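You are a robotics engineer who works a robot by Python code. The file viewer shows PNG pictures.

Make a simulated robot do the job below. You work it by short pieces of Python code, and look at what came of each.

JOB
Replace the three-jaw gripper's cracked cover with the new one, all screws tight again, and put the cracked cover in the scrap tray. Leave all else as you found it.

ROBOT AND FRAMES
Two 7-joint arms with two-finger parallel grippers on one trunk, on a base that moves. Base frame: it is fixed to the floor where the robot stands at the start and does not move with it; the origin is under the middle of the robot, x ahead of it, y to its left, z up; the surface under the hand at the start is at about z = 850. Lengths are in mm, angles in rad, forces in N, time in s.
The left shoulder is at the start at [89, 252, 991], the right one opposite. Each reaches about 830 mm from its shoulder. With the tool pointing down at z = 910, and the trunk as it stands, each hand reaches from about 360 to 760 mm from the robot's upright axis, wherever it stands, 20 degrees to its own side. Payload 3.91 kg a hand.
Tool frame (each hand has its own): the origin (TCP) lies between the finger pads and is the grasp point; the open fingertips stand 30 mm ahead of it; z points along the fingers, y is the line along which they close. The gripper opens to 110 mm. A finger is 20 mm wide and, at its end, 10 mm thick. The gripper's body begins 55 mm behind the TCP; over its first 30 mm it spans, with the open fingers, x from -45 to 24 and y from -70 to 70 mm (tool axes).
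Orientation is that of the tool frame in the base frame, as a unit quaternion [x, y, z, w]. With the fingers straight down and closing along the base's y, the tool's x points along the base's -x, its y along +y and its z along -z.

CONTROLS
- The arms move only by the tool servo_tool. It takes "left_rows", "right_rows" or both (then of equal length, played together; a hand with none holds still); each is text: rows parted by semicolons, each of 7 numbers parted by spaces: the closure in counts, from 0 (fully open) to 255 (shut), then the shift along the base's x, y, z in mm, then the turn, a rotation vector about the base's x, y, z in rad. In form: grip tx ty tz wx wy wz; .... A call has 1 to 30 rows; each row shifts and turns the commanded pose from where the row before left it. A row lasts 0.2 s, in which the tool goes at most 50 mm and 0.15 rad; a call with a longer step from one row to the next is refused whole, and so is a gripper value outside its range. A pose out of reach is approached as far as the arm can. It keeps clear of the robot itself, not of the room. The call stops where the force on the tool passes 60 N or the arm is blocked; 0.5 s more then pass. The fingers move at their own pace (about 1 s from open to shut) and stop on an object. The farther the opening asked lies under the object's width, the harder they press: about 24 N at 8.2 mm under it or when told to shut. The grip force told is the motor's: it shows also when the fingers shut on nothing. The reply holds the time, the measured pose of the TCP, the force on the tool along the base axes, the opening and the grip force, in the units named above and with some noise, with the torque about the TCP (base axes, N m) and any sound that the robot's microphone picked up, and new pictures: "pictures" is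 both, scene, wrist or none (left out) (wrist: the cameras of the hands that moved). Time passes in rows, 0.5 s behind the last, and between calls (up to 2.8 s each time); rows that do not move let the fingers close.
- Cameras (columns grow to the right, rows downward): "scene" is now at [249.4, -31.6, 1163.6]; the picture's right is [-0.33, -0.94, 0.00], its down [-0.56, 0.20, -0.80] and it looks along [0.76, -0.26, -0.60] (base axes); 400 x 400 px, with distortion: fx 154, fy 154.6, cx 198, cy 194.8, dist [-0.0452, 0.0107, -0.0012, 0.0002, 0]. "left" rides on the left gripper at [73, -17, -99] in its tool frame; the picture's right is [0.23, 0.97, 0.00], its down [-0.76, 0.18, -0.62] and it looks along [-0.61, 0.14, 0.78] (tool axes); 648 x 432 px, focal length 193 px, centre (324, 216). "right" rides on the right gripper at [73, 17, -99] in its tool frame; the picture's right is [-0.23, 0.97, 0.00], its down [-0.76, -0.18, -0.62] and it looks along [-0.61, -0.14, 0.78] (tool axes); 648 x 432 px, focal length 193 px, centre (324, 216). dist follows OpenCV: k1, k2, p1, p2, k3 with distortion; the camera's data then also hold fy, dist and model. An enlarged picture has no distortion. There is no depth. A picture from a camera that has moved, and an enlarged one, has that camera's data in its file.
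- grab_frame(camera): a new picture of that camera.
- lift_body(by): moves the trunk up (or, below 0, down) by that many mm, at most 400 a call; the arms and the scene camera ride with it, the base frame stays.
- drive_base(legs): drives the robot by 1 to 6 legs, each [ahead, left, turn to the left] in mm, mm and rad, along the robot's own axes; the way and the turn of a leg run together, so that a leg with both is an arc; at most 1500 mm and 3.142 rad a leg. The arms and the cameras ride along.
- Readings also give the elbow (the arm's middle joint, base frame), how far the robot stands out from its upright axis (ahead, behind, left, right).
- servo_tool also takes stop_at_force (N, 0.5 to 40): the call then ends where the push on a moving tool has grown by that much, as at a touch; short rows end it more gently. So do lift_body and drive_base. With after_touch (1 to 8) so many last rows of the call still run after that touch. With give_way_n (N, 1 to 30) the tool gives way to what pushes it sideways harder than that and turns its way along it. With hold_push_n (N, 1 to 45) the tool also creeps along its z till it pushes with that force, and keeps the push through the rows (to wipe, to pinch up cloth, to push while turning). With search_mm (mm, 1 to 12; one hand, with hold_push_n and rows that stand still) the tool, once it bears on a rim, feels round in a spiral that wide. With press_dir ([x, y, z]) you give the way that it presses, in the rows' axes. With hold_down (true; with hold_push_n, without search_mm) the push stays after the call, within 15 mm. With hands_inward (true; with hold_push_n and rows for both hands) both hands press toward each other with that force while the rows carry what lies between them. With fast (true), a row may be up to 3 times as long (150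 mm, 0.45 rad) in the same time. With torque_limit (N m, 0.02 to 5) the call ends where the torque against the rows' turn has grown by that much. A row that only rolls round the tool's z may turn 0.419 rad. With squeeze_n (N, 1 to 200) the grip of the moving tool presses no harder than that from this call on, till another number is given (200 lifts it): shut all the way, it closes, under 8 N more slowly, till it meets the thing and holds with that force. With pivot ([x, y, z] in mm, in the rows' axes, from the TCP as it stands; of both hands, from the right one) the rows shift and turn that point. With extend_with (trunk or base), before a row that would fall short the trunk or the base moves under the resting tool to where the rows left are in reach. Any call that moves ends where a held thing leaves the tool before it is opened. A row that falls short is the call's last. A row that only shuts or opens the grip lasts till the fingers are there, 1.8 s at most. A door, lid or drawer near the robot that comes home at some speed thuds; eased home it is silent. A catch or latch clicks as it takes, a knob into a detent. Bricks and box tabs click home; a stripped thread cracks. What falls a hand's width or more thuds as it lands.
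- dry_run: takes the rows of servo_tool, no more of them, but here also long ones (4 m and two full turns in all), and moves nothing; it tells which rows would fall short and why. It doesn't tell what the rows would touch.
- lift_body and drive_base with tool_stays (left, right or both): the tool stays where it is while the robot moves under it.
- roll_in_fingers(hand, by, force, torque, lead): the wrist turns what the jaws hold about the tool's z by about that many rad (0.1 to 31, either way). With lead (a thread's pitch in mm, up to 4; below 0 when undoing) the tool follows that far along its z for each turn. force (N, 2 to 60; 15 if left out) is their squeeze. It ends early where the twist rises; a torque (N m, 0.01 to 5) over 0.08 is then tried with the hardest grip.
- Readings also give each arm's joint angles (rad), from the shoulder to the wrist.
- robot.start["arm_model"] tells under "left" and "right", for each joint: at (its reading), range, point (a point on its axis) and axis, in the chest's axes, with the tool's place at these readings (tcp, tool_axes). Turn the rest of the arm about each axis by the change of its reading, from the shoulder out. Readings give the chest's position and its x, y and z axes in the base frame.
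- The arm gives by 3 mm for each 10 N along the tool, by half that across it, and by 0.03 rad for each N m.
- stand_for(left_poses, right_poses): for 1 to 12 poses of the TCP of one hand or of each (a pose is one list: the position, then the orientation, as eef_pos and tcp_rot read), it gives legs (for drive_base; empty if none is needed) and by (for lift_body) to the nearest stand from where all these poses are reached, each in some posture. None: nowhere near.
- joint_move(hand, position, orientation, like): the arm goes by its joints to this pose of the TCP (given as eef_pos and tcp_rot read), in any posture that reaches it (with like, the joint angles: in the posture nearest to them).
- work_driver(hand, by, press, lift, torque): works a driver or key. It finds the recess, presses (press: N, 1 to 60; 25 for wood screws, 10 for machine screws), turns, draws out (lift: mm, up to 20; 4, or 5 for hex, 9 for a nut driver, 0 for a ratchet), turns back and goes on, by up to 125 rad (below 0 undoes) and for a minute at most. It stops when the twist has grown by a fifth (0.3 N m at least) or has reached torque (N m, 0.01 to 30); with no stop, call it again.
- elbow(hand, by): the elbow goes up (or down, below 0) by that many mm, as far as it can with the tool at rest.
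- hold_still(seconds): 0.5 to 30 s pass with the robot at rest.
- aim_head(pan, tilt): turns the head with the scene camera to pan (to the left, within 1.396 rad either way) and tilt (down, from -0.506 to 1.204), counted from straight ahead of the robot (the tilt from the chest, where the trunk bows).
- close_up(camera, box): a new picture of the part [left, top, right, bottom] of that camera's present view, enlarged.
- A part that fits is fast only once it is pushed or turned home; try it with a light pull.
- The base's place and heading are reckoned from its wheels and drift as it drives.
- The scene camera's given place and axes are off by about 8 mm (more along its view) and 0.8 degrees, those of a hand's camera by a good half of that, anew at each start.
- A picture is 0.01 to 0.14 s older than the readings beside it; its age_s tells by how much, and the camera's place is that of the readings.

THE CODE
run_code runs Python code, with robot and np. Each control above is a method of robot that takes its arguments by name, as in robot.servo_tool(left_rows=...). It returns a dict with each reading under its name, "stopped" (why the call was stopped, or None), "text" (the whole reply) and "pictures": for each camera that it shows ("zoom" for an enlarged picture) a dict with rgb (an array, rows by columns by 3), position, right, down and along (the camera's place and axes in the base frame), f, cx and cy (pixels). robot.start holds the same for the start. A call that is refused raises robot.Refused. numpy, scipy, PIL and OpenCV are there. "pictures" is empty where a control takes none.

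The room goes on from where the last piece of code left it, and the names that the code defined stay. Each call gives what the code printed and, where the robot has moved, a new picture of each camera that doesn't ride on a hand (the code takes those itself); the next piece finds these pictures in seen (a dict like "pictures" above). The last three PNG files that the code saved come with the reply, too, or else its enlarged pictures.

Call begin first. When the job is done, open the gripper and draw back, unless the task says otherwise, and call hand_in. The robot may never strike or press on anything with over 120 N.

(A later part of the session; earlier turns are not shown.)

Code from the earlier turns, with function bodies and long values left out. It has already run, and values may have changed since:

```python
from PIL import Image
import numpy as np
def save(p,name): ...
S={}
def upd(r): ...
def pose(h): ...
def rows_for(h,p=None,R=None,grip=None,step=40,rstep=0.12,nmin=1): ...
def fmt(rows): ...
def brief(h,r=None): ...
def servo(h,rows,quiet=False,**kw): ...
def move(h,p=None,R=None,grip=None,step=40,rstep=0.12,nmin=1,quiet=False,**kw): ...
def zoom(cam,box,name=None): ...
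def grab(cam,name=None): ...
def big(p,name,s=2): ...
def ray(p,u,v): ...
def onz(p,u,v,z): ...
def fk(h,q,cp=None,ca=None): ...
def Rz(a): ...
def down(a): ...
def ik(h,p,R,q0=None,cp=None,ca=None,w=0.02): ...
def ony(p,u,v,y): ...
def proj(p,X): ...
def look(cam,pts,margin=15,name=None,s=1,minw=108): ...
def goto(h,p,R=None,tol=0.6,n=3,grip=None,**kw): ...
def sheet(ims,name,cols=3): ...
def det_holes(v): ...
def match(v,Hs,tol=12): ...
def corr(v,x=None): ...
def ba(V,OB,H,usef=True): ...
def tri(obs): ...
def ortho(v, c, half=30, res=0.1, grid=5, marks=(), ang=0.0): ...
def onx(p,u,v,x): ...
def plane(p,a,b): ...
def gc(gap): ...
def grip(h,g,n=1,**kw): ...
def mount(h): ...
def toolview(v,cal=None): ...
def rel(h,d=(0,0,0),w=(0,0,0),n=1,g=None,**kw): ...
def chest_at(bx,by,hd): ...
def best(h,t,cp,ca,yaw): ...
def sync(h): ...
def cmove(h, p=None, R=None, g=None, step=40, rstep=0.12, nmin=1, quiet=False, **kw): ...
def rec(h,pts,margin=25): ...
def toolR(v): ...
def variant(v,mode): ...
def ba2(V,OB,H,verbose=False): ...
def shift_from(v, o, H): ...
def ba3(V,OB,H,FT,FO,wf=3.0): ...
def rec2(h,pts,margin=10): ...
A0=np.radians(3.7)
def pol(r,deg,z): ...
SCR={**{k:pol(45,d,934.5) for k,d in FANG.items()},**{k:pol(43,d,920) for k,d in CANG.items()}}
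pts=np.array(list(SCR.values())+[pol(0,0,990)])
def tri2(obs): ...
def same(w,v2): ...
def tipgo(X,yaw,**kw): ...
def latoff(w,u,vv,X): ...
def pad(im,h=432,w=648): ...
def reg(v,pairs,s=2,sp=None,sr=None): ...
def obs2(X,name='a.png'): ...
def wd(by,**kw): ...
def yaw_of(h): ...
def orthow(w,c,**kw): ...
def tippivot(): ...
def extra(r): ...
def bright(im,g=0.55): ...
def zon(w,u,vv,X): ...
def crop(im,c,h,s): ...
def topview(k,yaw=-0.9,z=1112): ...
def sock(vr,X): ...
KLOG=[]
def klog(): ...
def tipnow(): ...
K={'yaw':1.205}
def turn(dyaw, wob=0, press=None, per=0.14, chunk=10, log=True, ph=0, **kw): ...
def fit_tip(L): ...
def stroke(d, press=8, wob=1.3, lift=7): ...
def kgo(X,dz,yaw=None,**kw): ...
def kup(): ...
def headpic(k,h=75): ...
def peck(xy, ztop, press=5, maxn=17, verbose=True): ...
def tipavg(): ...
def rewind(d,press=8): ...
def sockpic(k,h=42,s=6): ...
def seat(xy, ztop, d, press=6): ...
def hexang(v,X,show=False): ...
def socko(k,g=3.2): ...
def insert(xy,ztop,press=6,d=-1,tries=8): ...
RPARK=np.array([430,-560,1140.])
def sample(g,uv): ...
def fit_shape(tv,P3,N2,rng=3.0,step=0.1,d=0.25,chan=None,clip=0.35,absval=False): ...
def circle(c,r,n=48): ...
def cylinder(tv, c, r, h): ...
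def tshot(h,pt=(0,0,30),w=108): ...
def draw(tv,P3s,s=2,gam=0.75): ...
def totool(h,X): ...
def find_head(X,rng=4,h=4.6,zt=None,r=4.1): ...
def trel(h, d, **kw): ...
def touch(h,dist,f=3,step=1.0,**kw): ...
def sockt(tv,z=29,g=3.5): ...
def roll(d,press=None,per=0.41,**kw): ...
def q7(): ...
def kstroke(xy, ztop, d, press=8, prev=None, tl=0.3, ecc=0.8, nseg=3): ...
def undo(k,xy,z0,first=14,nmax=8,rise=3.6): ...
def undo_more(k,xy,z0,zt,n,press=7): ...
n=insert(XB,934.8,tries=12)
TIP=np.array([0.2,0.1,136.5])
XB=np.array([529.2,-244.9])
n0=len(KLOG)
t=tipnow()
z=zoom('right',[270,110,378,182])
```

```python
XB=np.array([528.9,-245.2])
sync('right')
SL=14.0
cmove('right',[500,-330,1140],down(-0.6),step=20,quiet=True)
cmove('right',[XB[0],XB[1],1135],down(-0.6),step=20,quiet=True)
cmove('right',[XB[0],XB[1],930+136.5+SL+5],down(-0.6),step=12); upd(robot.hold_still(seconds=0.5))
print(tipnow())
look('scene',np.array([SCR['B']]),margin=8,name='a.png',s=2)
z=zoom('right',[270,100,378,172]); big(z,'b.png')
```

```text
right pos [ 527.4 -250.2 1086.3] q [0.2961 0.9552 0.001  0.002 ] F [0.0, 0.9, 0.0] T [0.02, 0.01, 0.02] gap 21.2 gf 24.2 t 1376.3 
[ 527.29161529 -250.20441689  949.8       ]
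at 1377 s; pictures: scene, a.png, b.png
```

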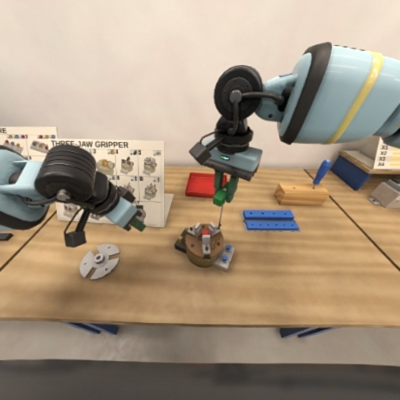

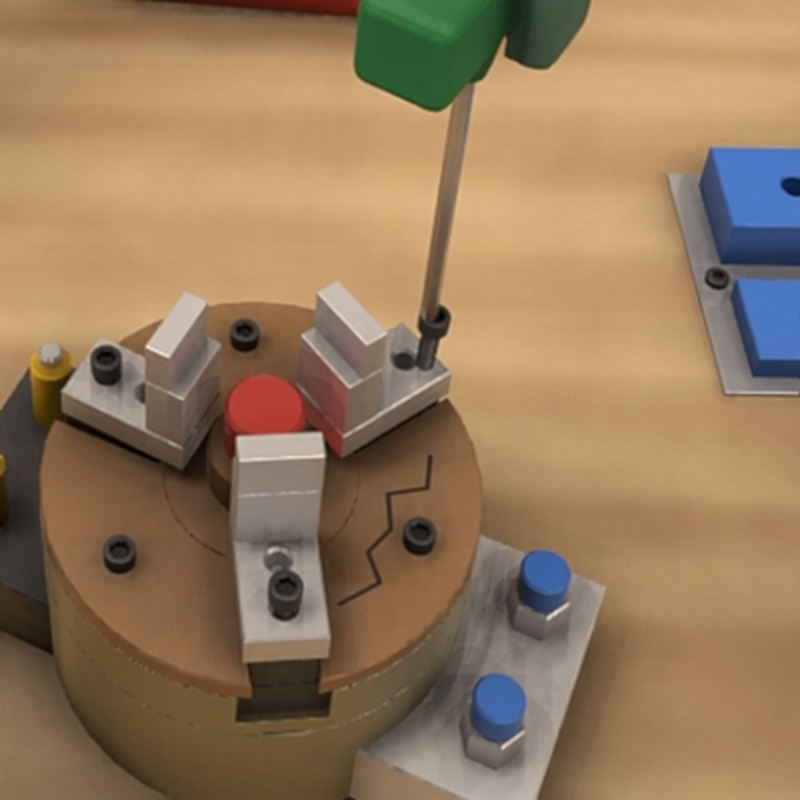

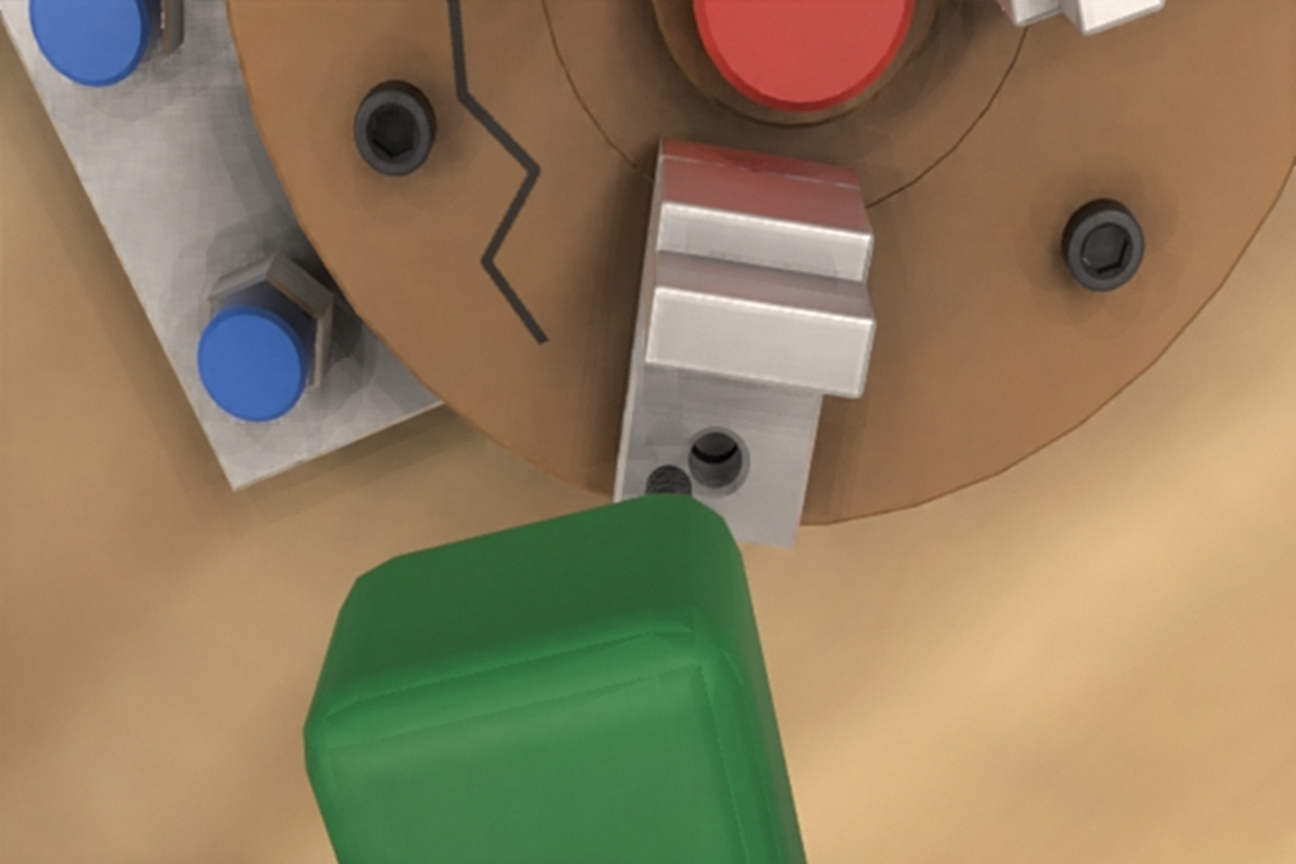

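```python
z['cam']='right'; tv=toolview(z)
e=onz(tv,669/2,486/2,150.5); hle=onz(tv,718/2,460/2,156.3); print(e,hle)
d=pose('right')[1].apply([*(hle-e)[:2],0]); print(d)
rel('right',[d[0],d[1],-2]); upd(robot.hold_still(seconds=0.5))
look('scene',np.array([SCR['B']]),margin=8,name='a.png',s=2)
z=zoom('right',[270,100,378,172]); big(z,'b.png'); print(tipnow())
```

```text
[  0.20035318  -0.76353508 150.5       ] [ -0.18918121   4.62233861 156.3       ]
[3.36730206 4.22145108 0.        ]
right pos [ 529.5 -244.7 1084.8] q [0.2961 0.9552 0.     0.    ] F [0.1, -0.3, 0.8] T [0.02, 0.02, 0.02] gap 21.2 gf 23.9 t 1377.4 
[ 529.09161529 -244.70441689  948.4       ]
at 1378 s; pictures: scene, a.png, b.png
```

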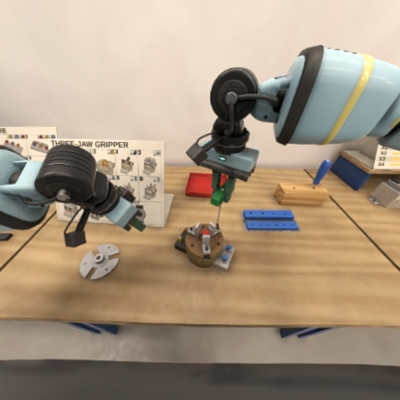

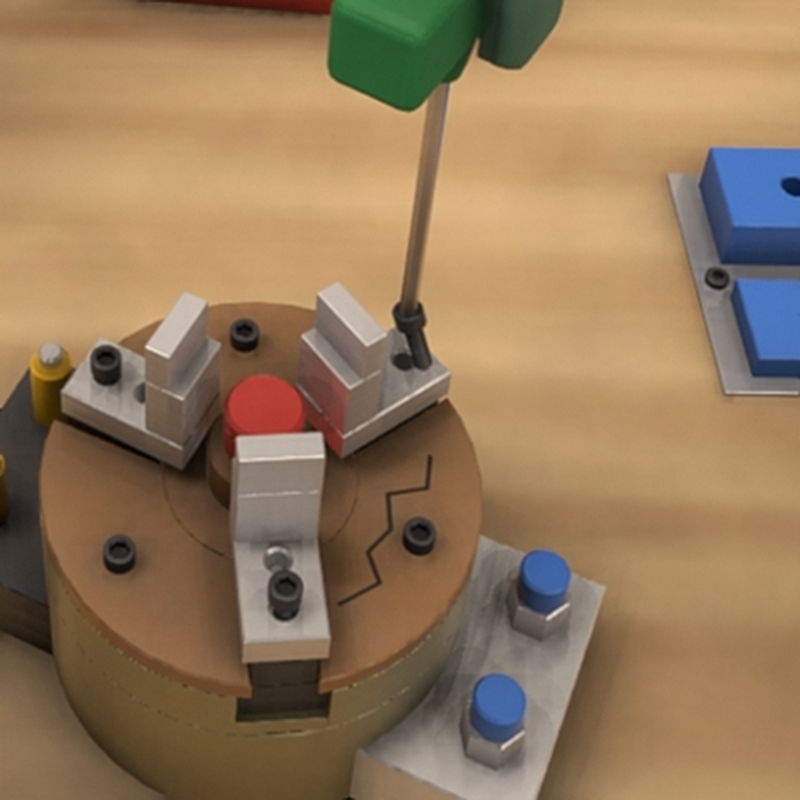

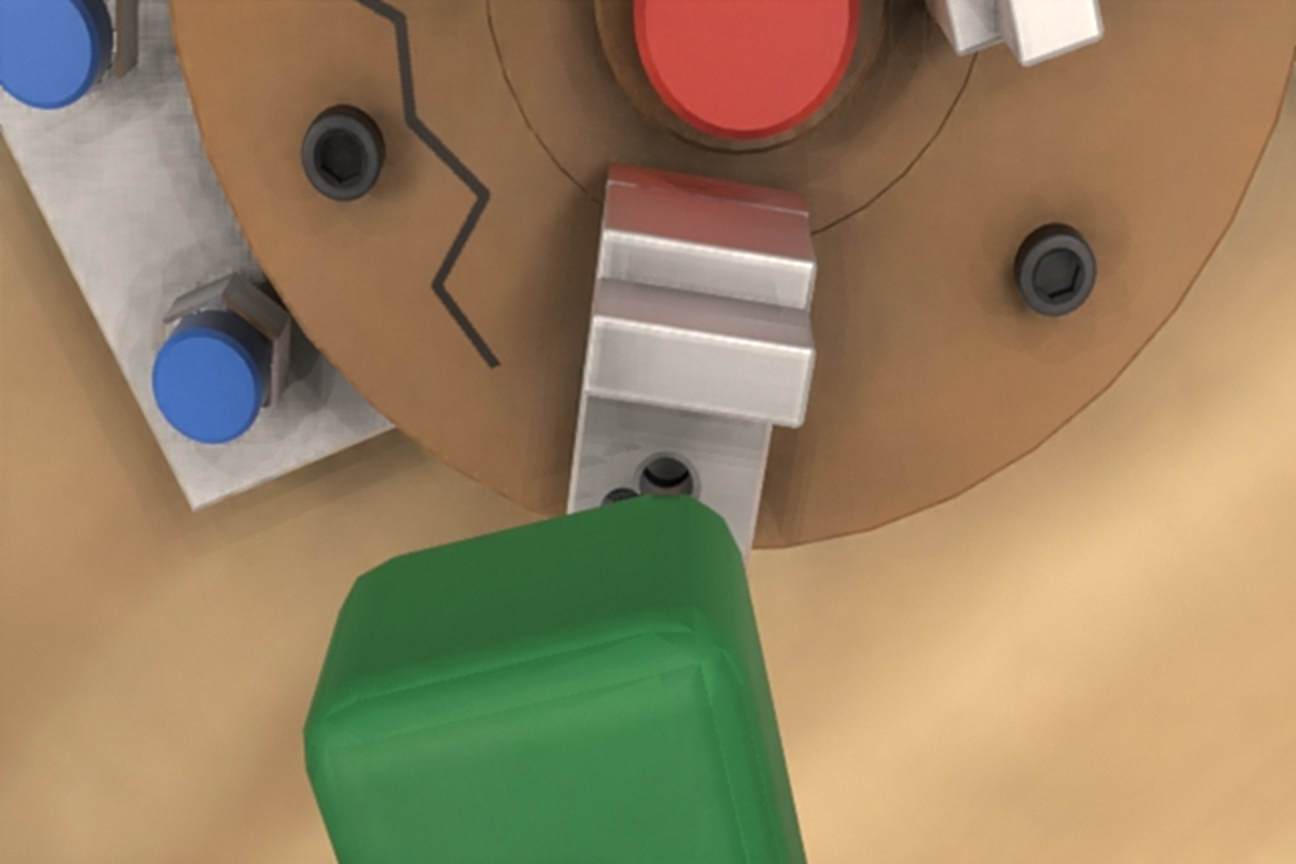

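```python
rel('right',[-d[0],-d[1],1.0],n=8); upd(robot.hold_still(seconds=0.5))
look('scene',np.array([SCR['B']]),margin=8,name='a.png',s=2)
z=zoom('right',[270,100,378,172]); big(z,'b.png'); print(tipnow(),S['right_mean force'])
```

```text
right pos [ 526.5 -249.1 1084.1] q [0.2961 0.9552 0.     0.    ] F [-0.3, 0.3, -1.6] T [-0.02, -0.01, 0.02] gap 21.2 gf 23.7 t 1379.7 
[ 526.39161529 -248.80441689  947.7       ] [-0.37, -0.52, -0.93]
at 1380 s; pictures: scene, a.png, b.png
```

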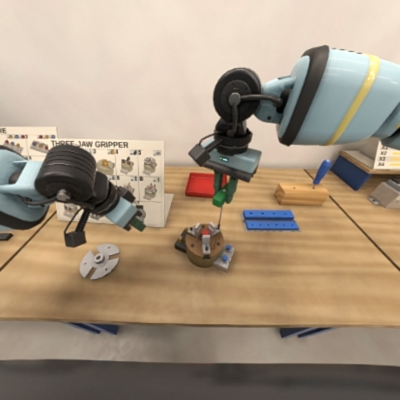

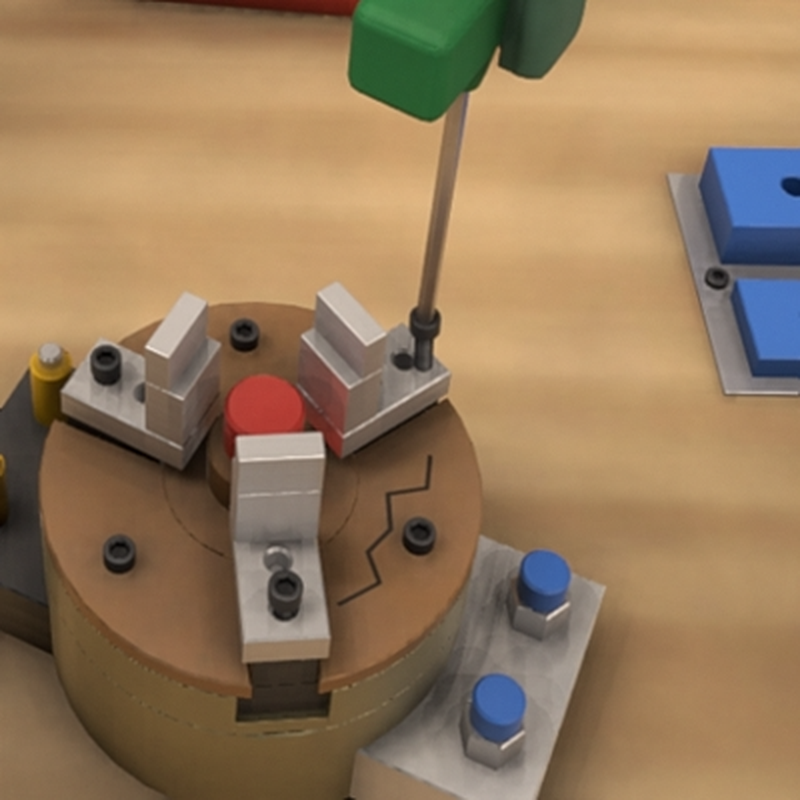

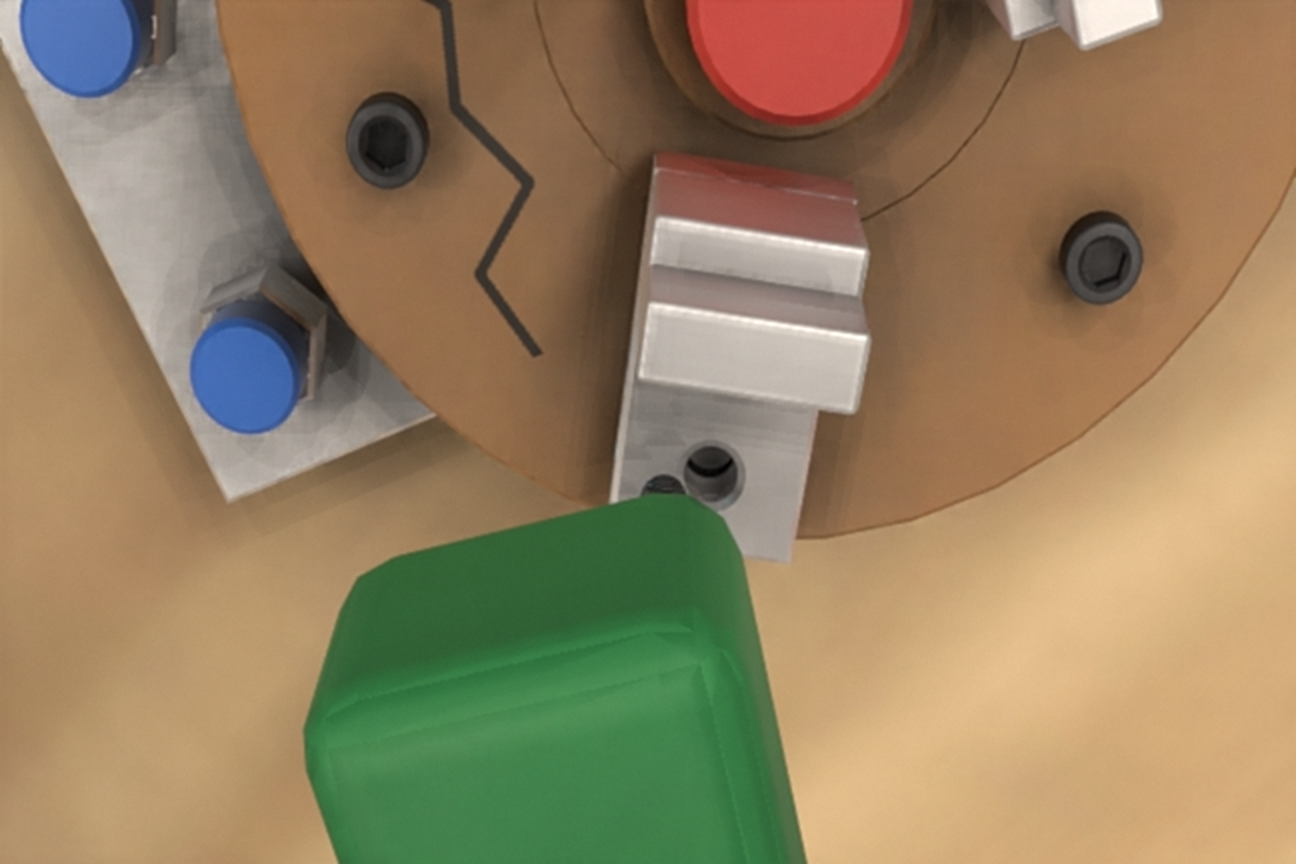

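```python
def sB():
    p=look('scene',np.array([SCR['B']]),margin=8); return crop(p['rgb'],(208,165),35,8)
hp=[sB()]
rel('right',[-0.2,-1.0,0],n=2)
rel('right',n=4,hold_push_n=2); hp.append(sB())
rel('right',[0,0,3.0],n=4); upd(robot.hold_still(seconds=0.5)); hp.append(sB())
sheet(hp,'a.png',3)
z=zoom('right',[270,100,378,172]); big(z,'b.png'); print(tipnow(),S['right_mean force'])
```

```text
right pos [ 524.9 -250.8 1084.3] q [0.2961 0.9552 0.     0.    ] F [-0.7, 0.2, -1.0] T [0.0, 0.01, -0.03] gap 21.2 gf 23.7 t 1380.9 
right pos [ 526.1 -248.9 1084.9] q [0.2961 0.9552 0.     0.001 ] F [-0.6, -0.3, 3.0] T [-0.04, 0.03, 0.0] gap 21.2 gf 24.4 t 1381.9 
right pos [ 525.9 -250.9 1087. ] q [0.2961 0.9552 0.     0.    ] F [-0.2, -1.3, -0.4] T [0.0, -0.02, -0.01] gap 21.2 gf 24.3 t 1383.2 
[ 525.79161529 -250.60441689  950.6       ] [0.03, 0.08, -0.88]
at 1384 s; pictures: scene, a.png, b.png
```

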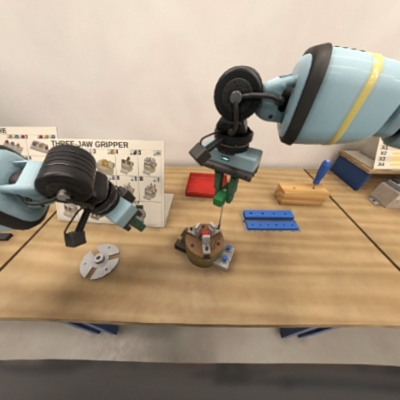

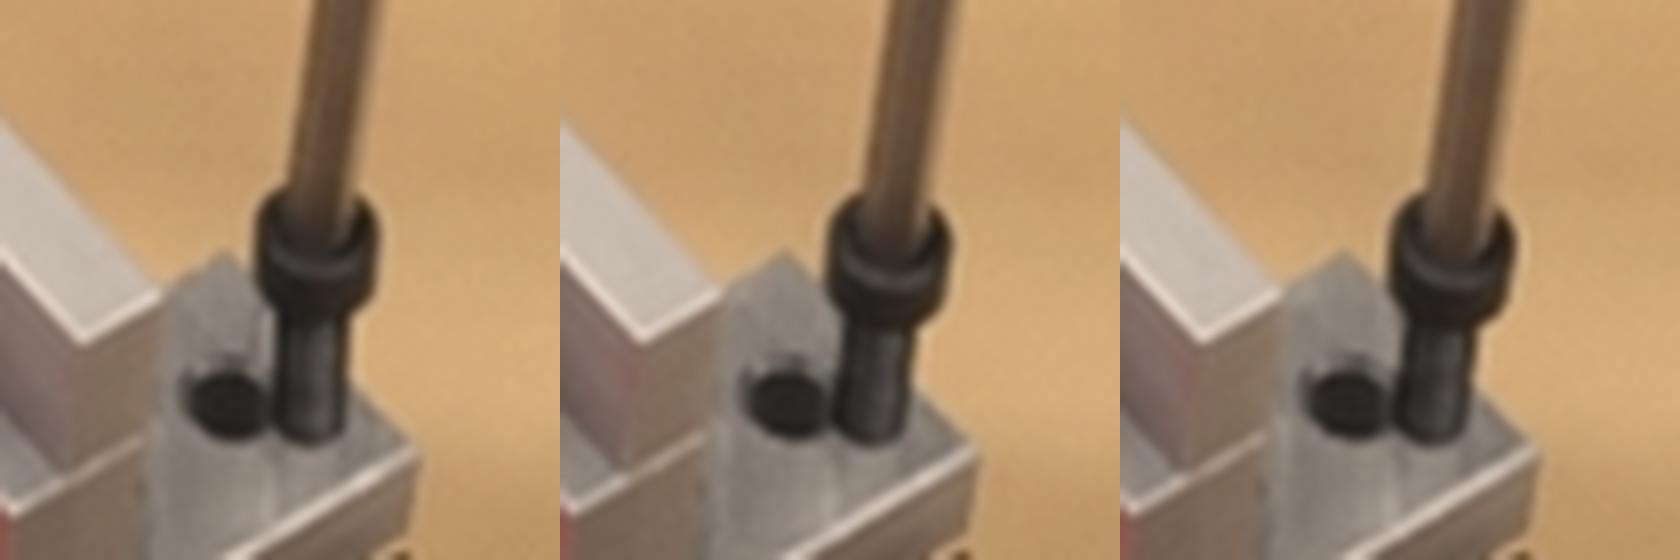

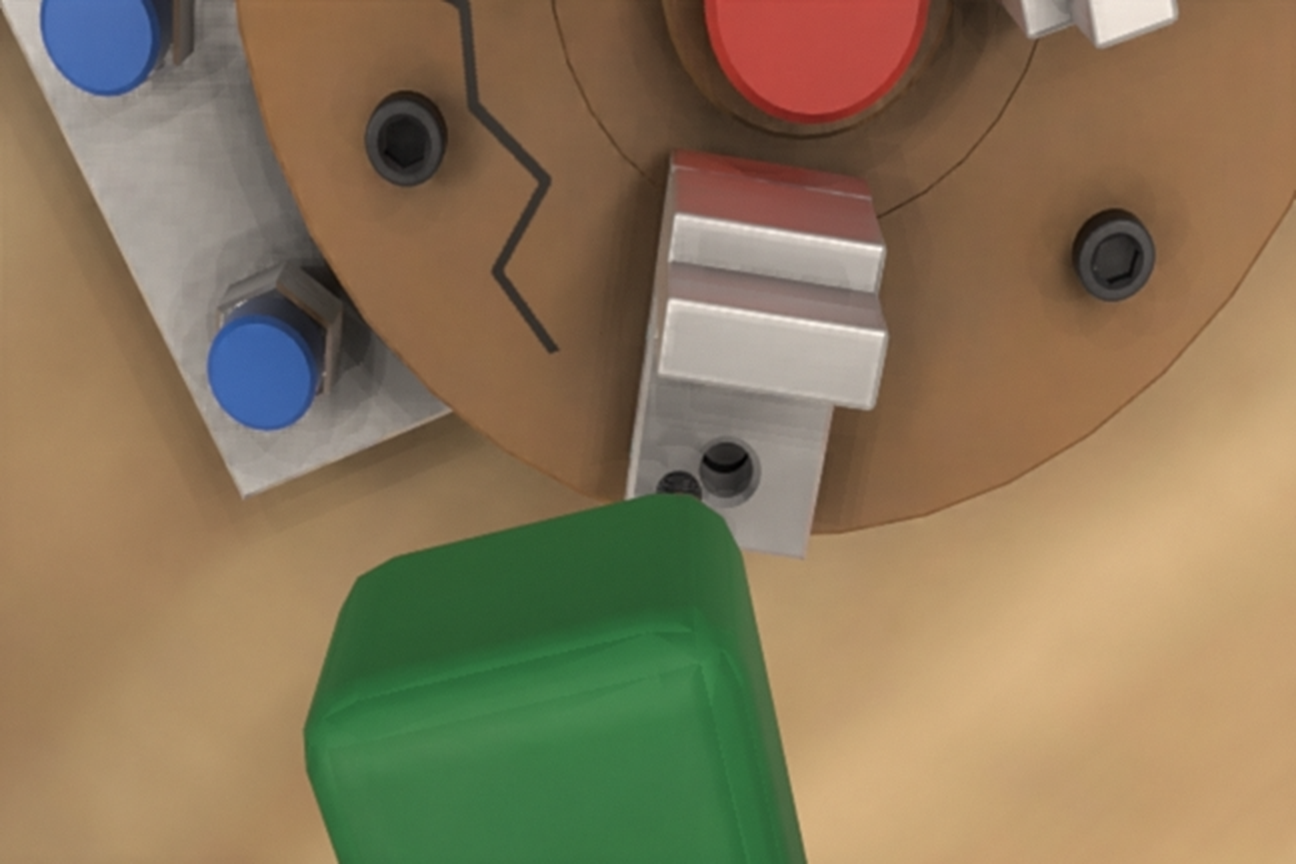

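```python
def sB2():
    p=look('scene',np.array([SCR['B']]),margin=8); return crop(p['rgb'],(215,110),90,5)
hp=[sB2()]
rel('right',[0,0,1.2],n=3); upd(robot.hold_still(seconds=0.5)); hp.append(sB2())
sheet(hp,'a.png',2)
z=zoom('right',[270,100,378,172]); big(z,'b.png'); print(tipnow(),S['right_mean force'])
```

```text
right pos [ 525.7 -248.6 1087.4] q [0.2961 0.9552 0.     0.    ] F [-0.2, -0.7, -0.4] T [-0.02, 0.03, 0.02] gap 21.4 gf 24.4 t 1384.3 
[ 525.59161529 -248.30441689  950.9       ] [-0.21, -0.02, -0.77]
at 1385 s; pictures: scene, a.png, b.png
```

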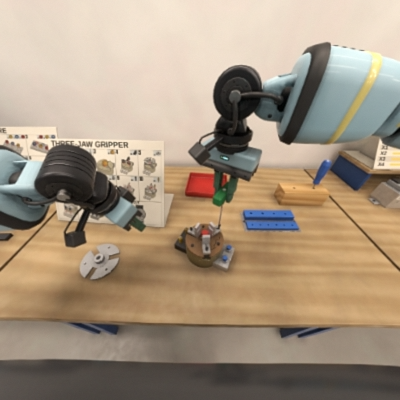

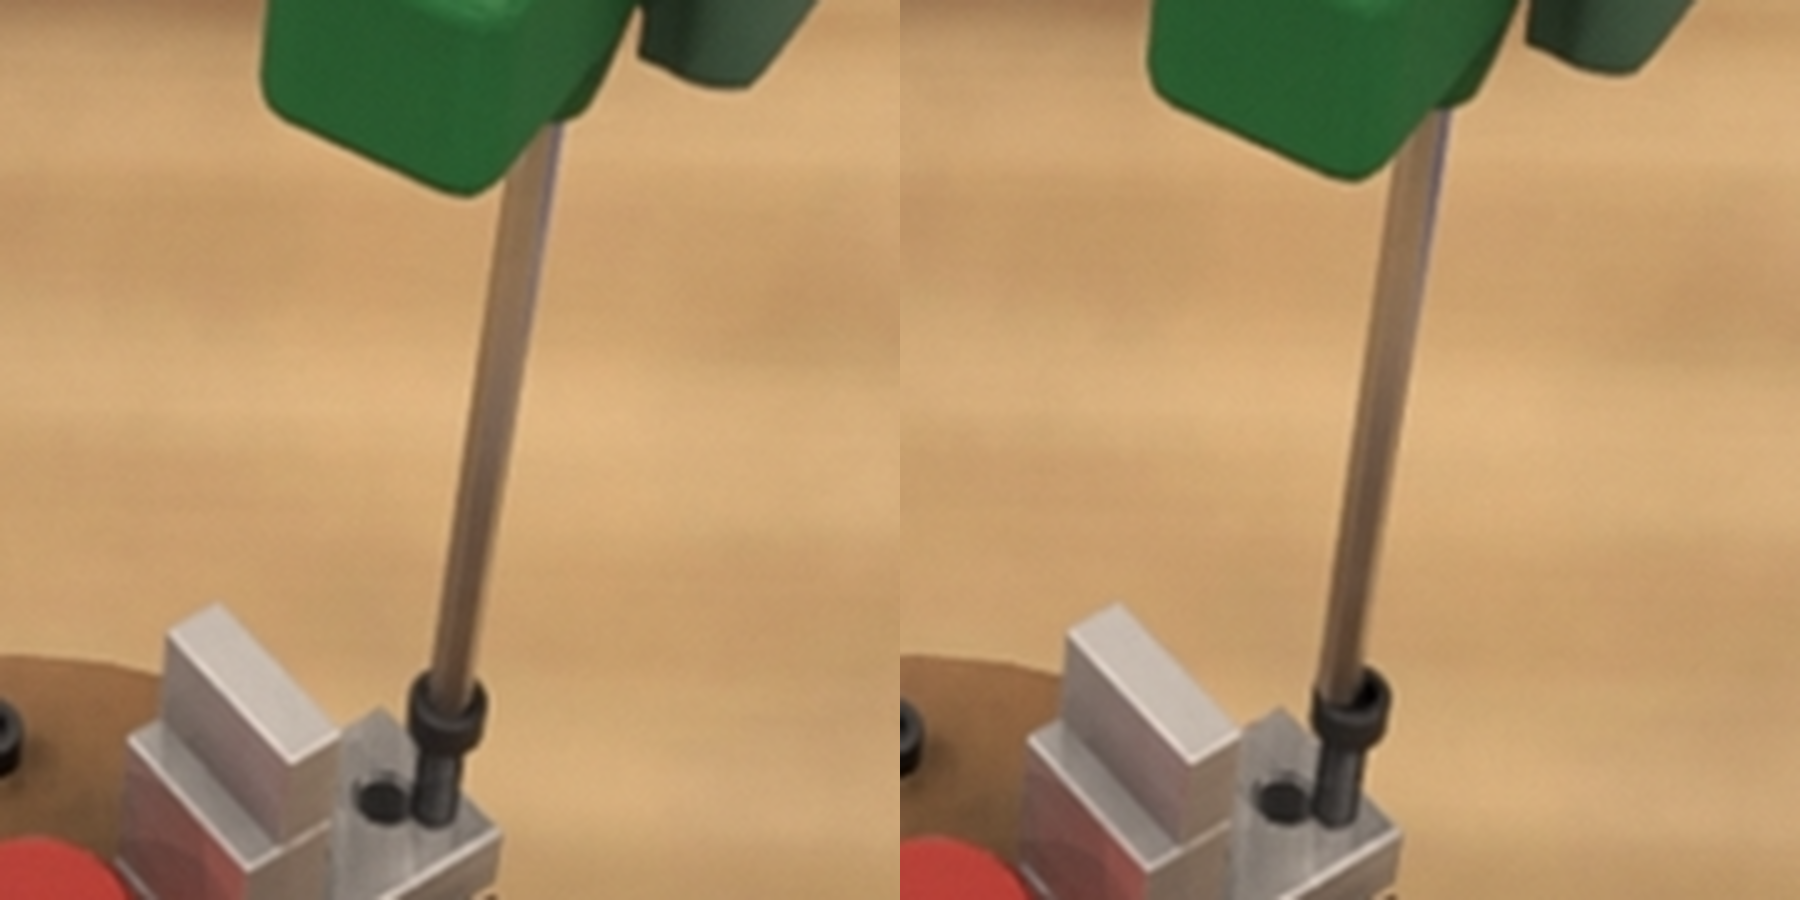

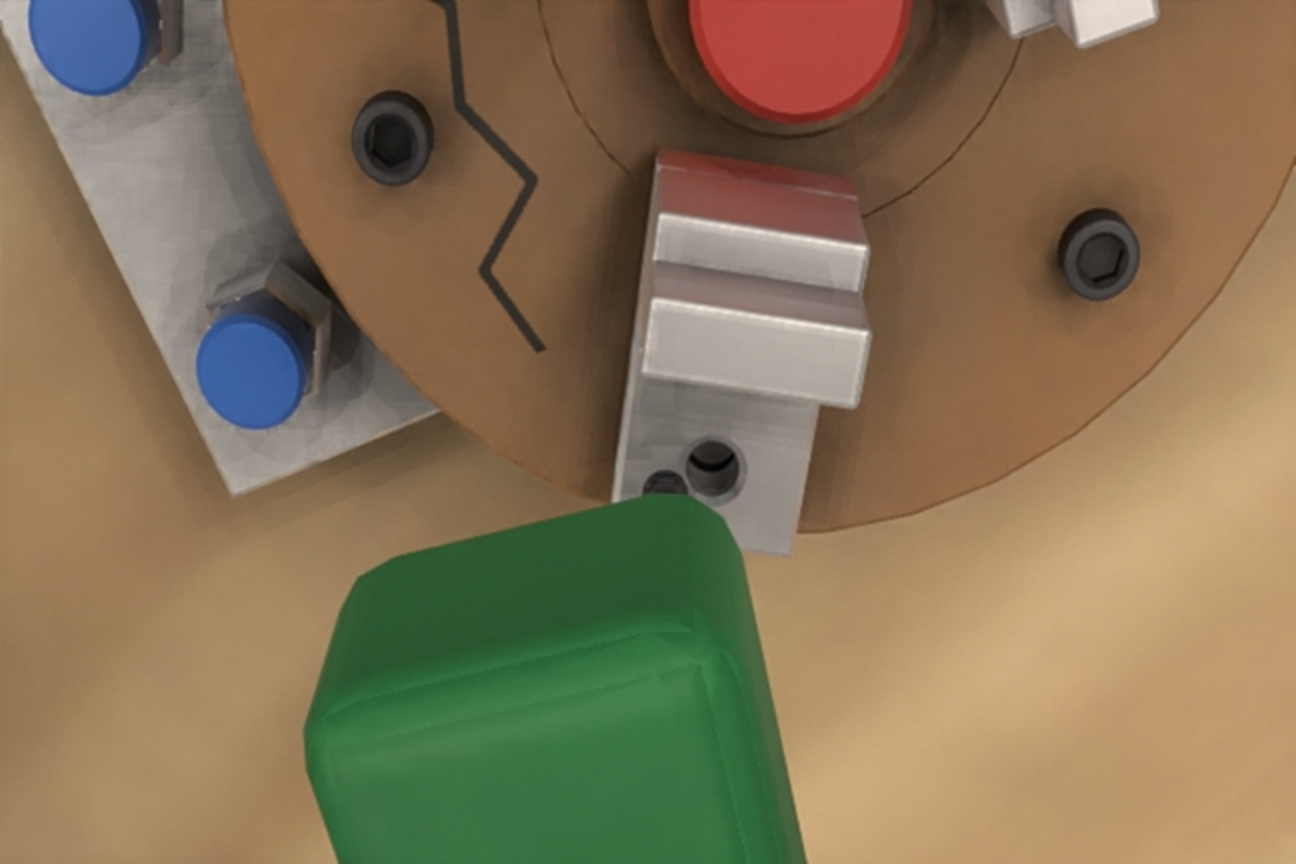

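```python
rel('right',[0,0,8],n=3,quiet=True); rel('right',[0,0,40],n=3,quiet=True); sync('right')
cmove('right',[500,-330,1140],down(-0.6),step=25,quiet=True); cmove('right',RPARK,down(-0.6)); K['yaw']=-0.6
YB=A0+np.radians(-60)
sync('left')
cmove('left',[500,-60,1050],down(-0.3),g=gc(18),quiet=True)
Xs=np.array([525.8,-250.0,951.0])
YBL=YB+0.0
cmove('left',Xs+[0,0,85],down(YBL),step=30); print(S['left_joint angles']); upd(robot.hold_still(seconds=0.5))
c,im=find_head(Xs,rng=4); Image.fromarray(im).save('a.png')
look('scene',np.array([SCR['B']]),margin=8,name='b.png',s=2);
```

```text
right pos [ 431.7 -559.1 1142.6] q [0.2961 0.9552 0.001  0.001 ] F [-0.4, -0.1, -0.4] T [-0.02, 0.04, 0.0] gap 21.1 gf 24.5 t 1390.0 
left pos [ 525.6 -251.9 1039.4] q [0.4742 0.8804 0.     0.001 ] F [0.0, 0.6, -0.5] T [-0.01, 0.0, -0.02] gap 17.8 gf 0.1 t 1393.1 
[2.126, 0.04, -1.408, 1.41, -1.508, 1.747, -2.731]
head in tool [-0.93  0.69 87.99] score 0.263
at 1394 s; pictures: scene, a.png, b.png
```

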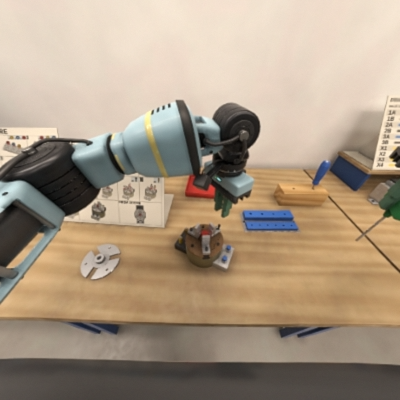

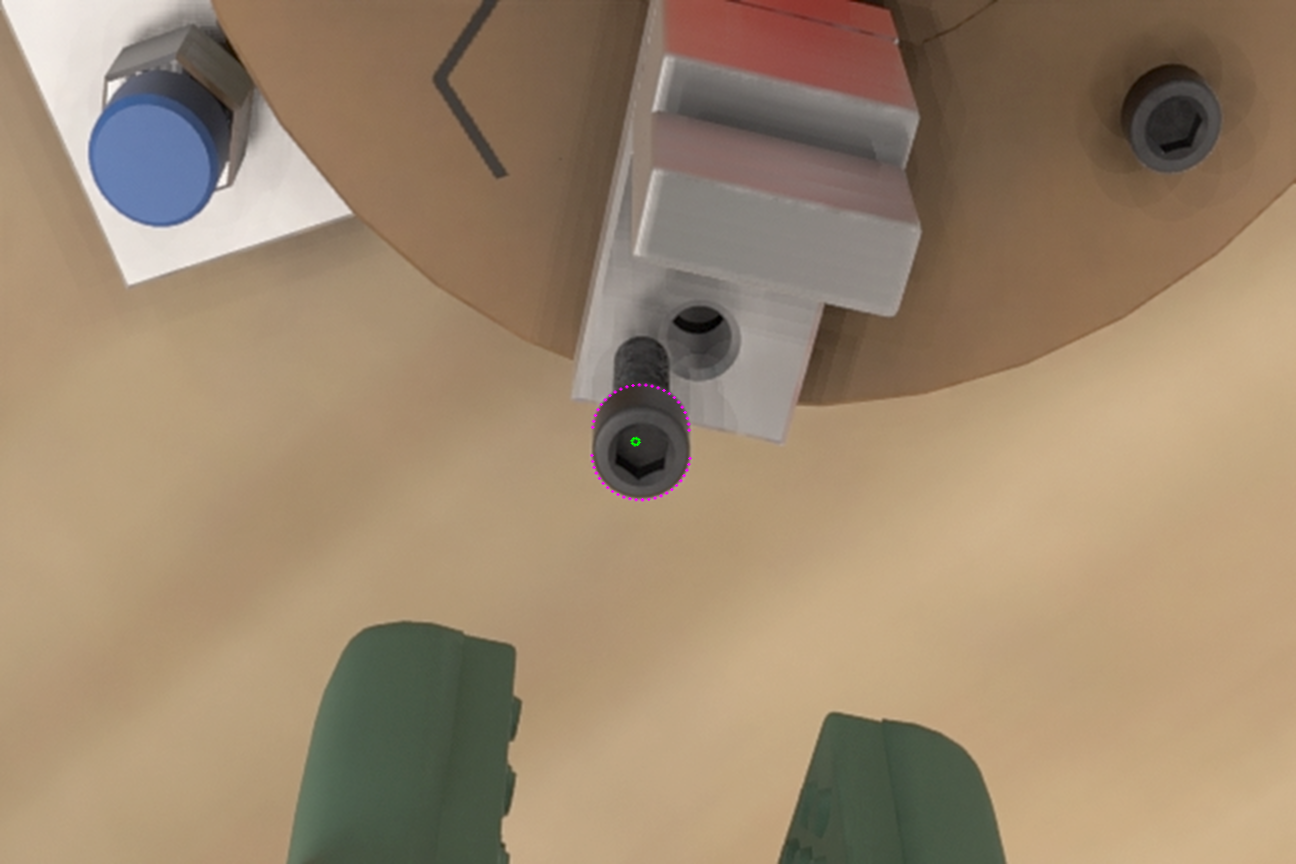

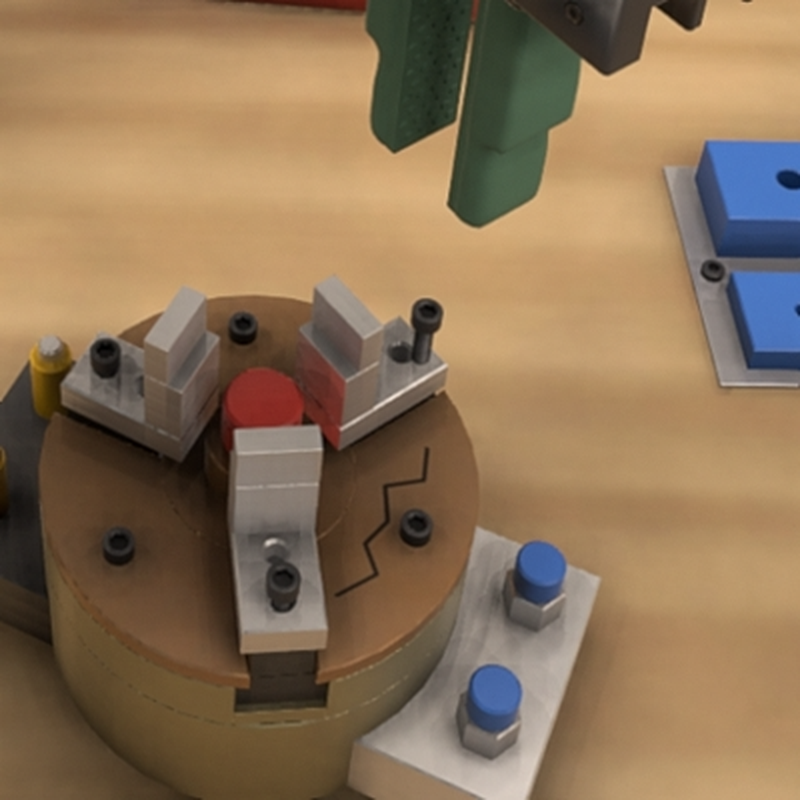

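```python
Xs=pose('left')[0]+pose('left')[1].apply(c); print(Xs)
cmove('left',None,down(YB+1.57),quiet=True); cmove('left',None,down(YB+np.pi)); upd(robot.hold_still(seconds=0.5))
c,im=find_head(Xs,rng=4)
trel('left',[c[0],c[1],c[2]-42]); 
Xs2=Xs.copy(); c,im=find_head(Xs,rng=4)
trel('left',[c[0],c[1],0]); c,im=find_head(Xs,rng=4)
Image.fromarray(im).save('a.png')
```

```text
[ 526.82732563 -252.37684459  951.01455493]
left pos [ 526.7 -250.3 1036.2] q [ 0.88  -0.475 -0.004  0.001] F [-0.5, -0.7, 0.4] T [-0.04, -0.01, -0.03] gap 17.8 gf 0.2 t 1399.9 
head in tool [-0.63  0.57 85.28] score 0.197
left pos [ 525.2 -248.9  994.1] q [ 0.88  -0.475 -0.003  0.001] F [0.1, -0.1, -0.6] T [0.0, 0.04, -0.02] gap 17.8 gf 0.0 t 1401.4 
head in tool [ 1.34 -0.4  43.07] score 0.232
left pos [ 525.9 -249.7  994.9] q [ 0.8789 -0.477  -0.002   0.001 ] F [-0.6, 0.5, -0.4] T [0.01, -0.02, -0.01] gap 17.8 gf 0.0 t 1401.9 
head in tool [-1.19  0.02 43.88] score 0.233
at 1402 s; pictures: scene, a.png
```

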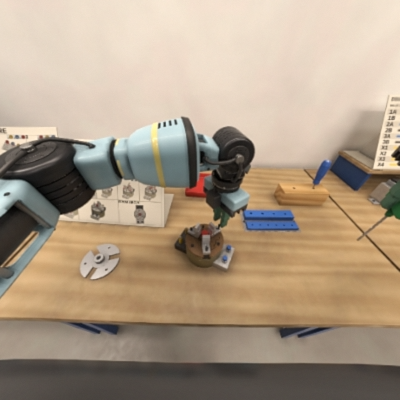

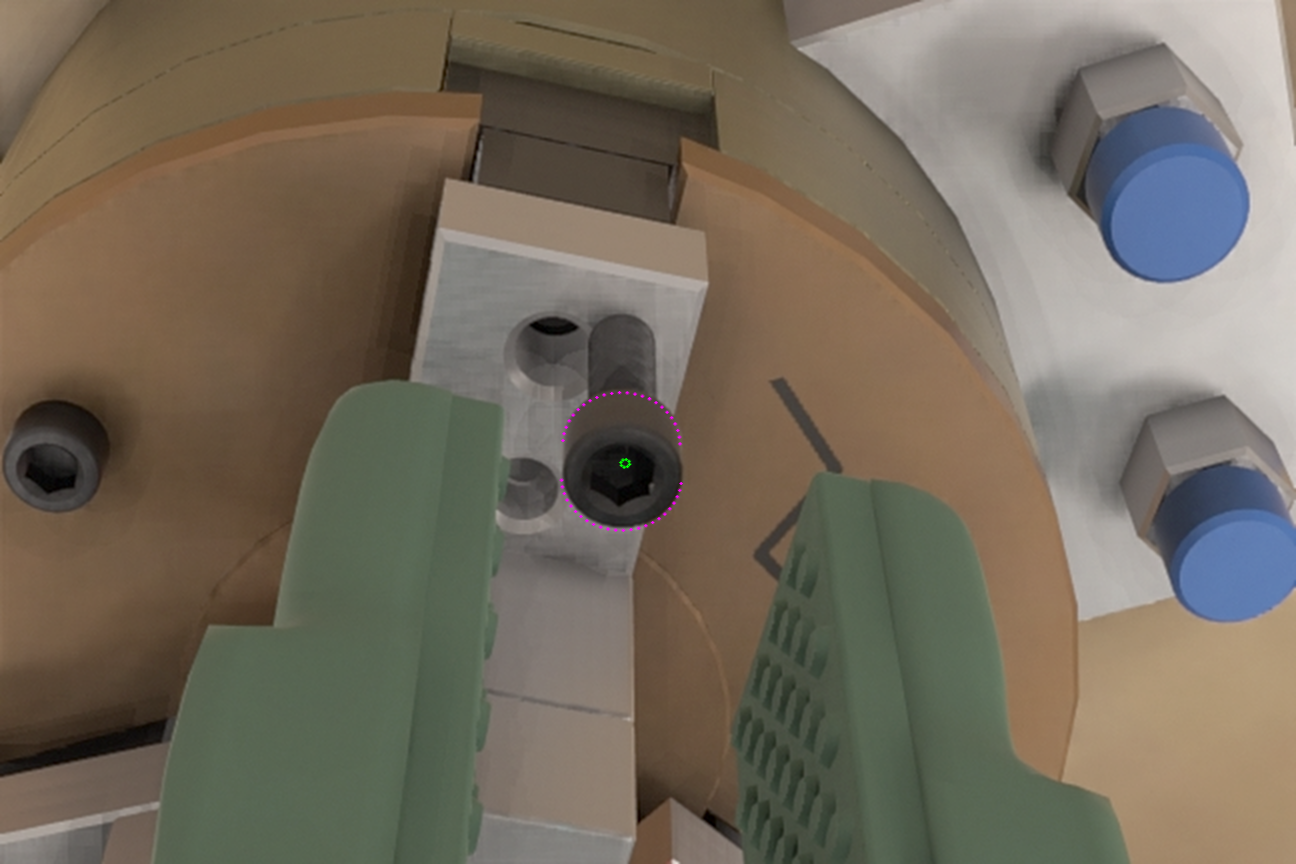

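```python
trel('left',[-0.5,0,c[2]-27],n=4)
for i in range(3):
    c,im=find_head(Xs,rng=3)
    if abs(c[1])<0.45: break
    trel('left',[0,c[1]*0.7,0])
grip('left',255,squeeze_n=12); grip('left',255,n=3)
rel('left',[0,0,4],n=3)
tv=tshot('left',(0,0,40)); Image.fromarray(draw(tv,[(np.array([[0,0,z] for z in(27,32,48)]),(0,255,0))])).save('a.png')
```

```text
left pos [ 528.  -252.1  977.2] q [ 0.8793 -0.4762 -0.003   0.001 ] F [-0.6, 0.2, 0.3] T [0.02, 0.03, -0.02] gap 17.8 gf 0.0 t 1403.0 
head in tool [-0.7   0.61 26.19] score 0.2
left pos [ 527.1 -252.2  977.6] q [ 0.8793 -0.4762 -0.002   0.001 ] F [-0.4, -0.6, -0.7] T [-0.02, -0.01, 0.02] gap 17.8 gf 0.1 t 1403.5 
head in tool [-2.03  0.43 26.59] score 0.204
left pos [ 526.1 -250.8  977.4] q [ 0.881 -0.473 -0.003  0.002] F [-0.1, -0.3, -0.4] T [0.03, 0.01, 0.0] gap 7.2 gf 15.2 t 1404.5 
left pos [ 526.  -250.9  977.4] q [ 0.881 -0.473 -0.003  0.002] F [0.2, -0.6, 1.1] T [0.01, -0.01, 0.03] gap 7.2 gf 15.4 t 1405.2 
left pos [ 527.5 -251.3  980.8] q [ 0.881 -0.473 -0.003  0.002] F [-0.1, -0.3, -0.2] T [-0.02, 0.01, -0.06] gap 7.2 gf 15.5 t 1406.2
at 1406 s; pictures: scene, a.png
```

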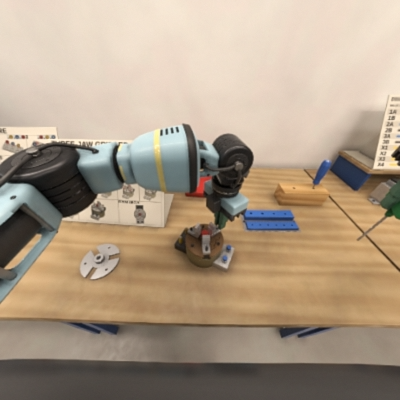

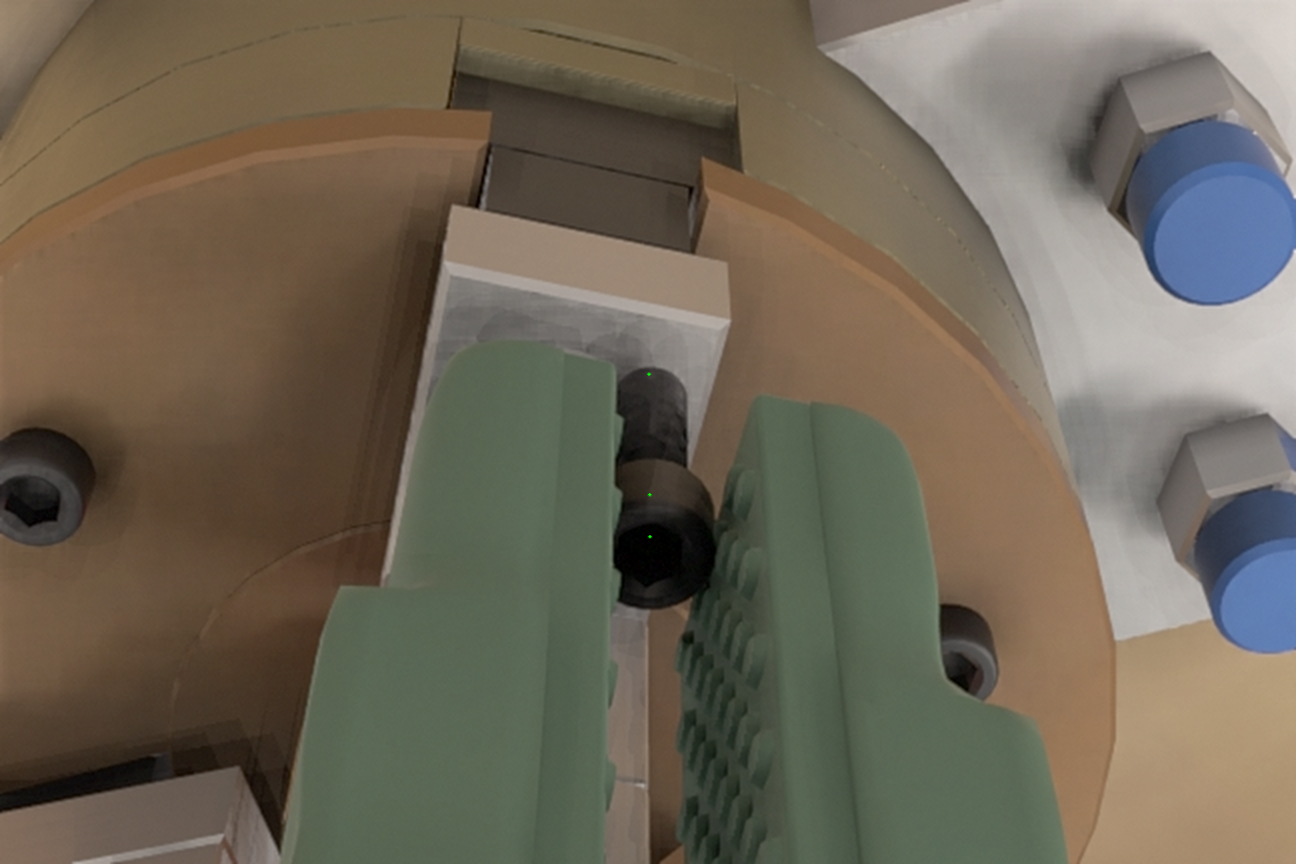

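```python
zt_=47.5+3.6
e=onz(tv,653/2,403/2,47.5); c1=onz(tv,446/2,272/2,zt_); c2=onz(tv,728/2,328/2,zt_)
m=(c1+c2)/2; u=(c2-c1)/np.linalg.norm(c2-c1); nn=np.array([u[1],-u[0],0]); hle=m-nn*np.sign(nn[0])*7.5
print(e,c1,c2,hle)
trel('left',[hle[0]-e[0],hle[1]-e[1],-4])
tv=tshot('left',(0,0,45)); Image.fromarray(draw(tv,[(circle([e[0],e[1],55],3.5)[0],(0,255,0))])).save('a.png')
```

```text
[-1.87332104  0.72332039 47.5       ] [  2.87428462 -15.02910186  51.1       ] [ 3.14267215  4.94525255 51.1       ] [-4.49084468 -4.9411592  51.1       ]
left pos [ 530.3 -246.2  984.8] q [ 0.881 -0.473 -0.003  0.002] F [-0.6, -0.2, -0.3] T [0.03, -0.02, 0.03] gap 7.2 gf 15.6 t 1406.9
at 1407 s; pictures: scene, a.png
```

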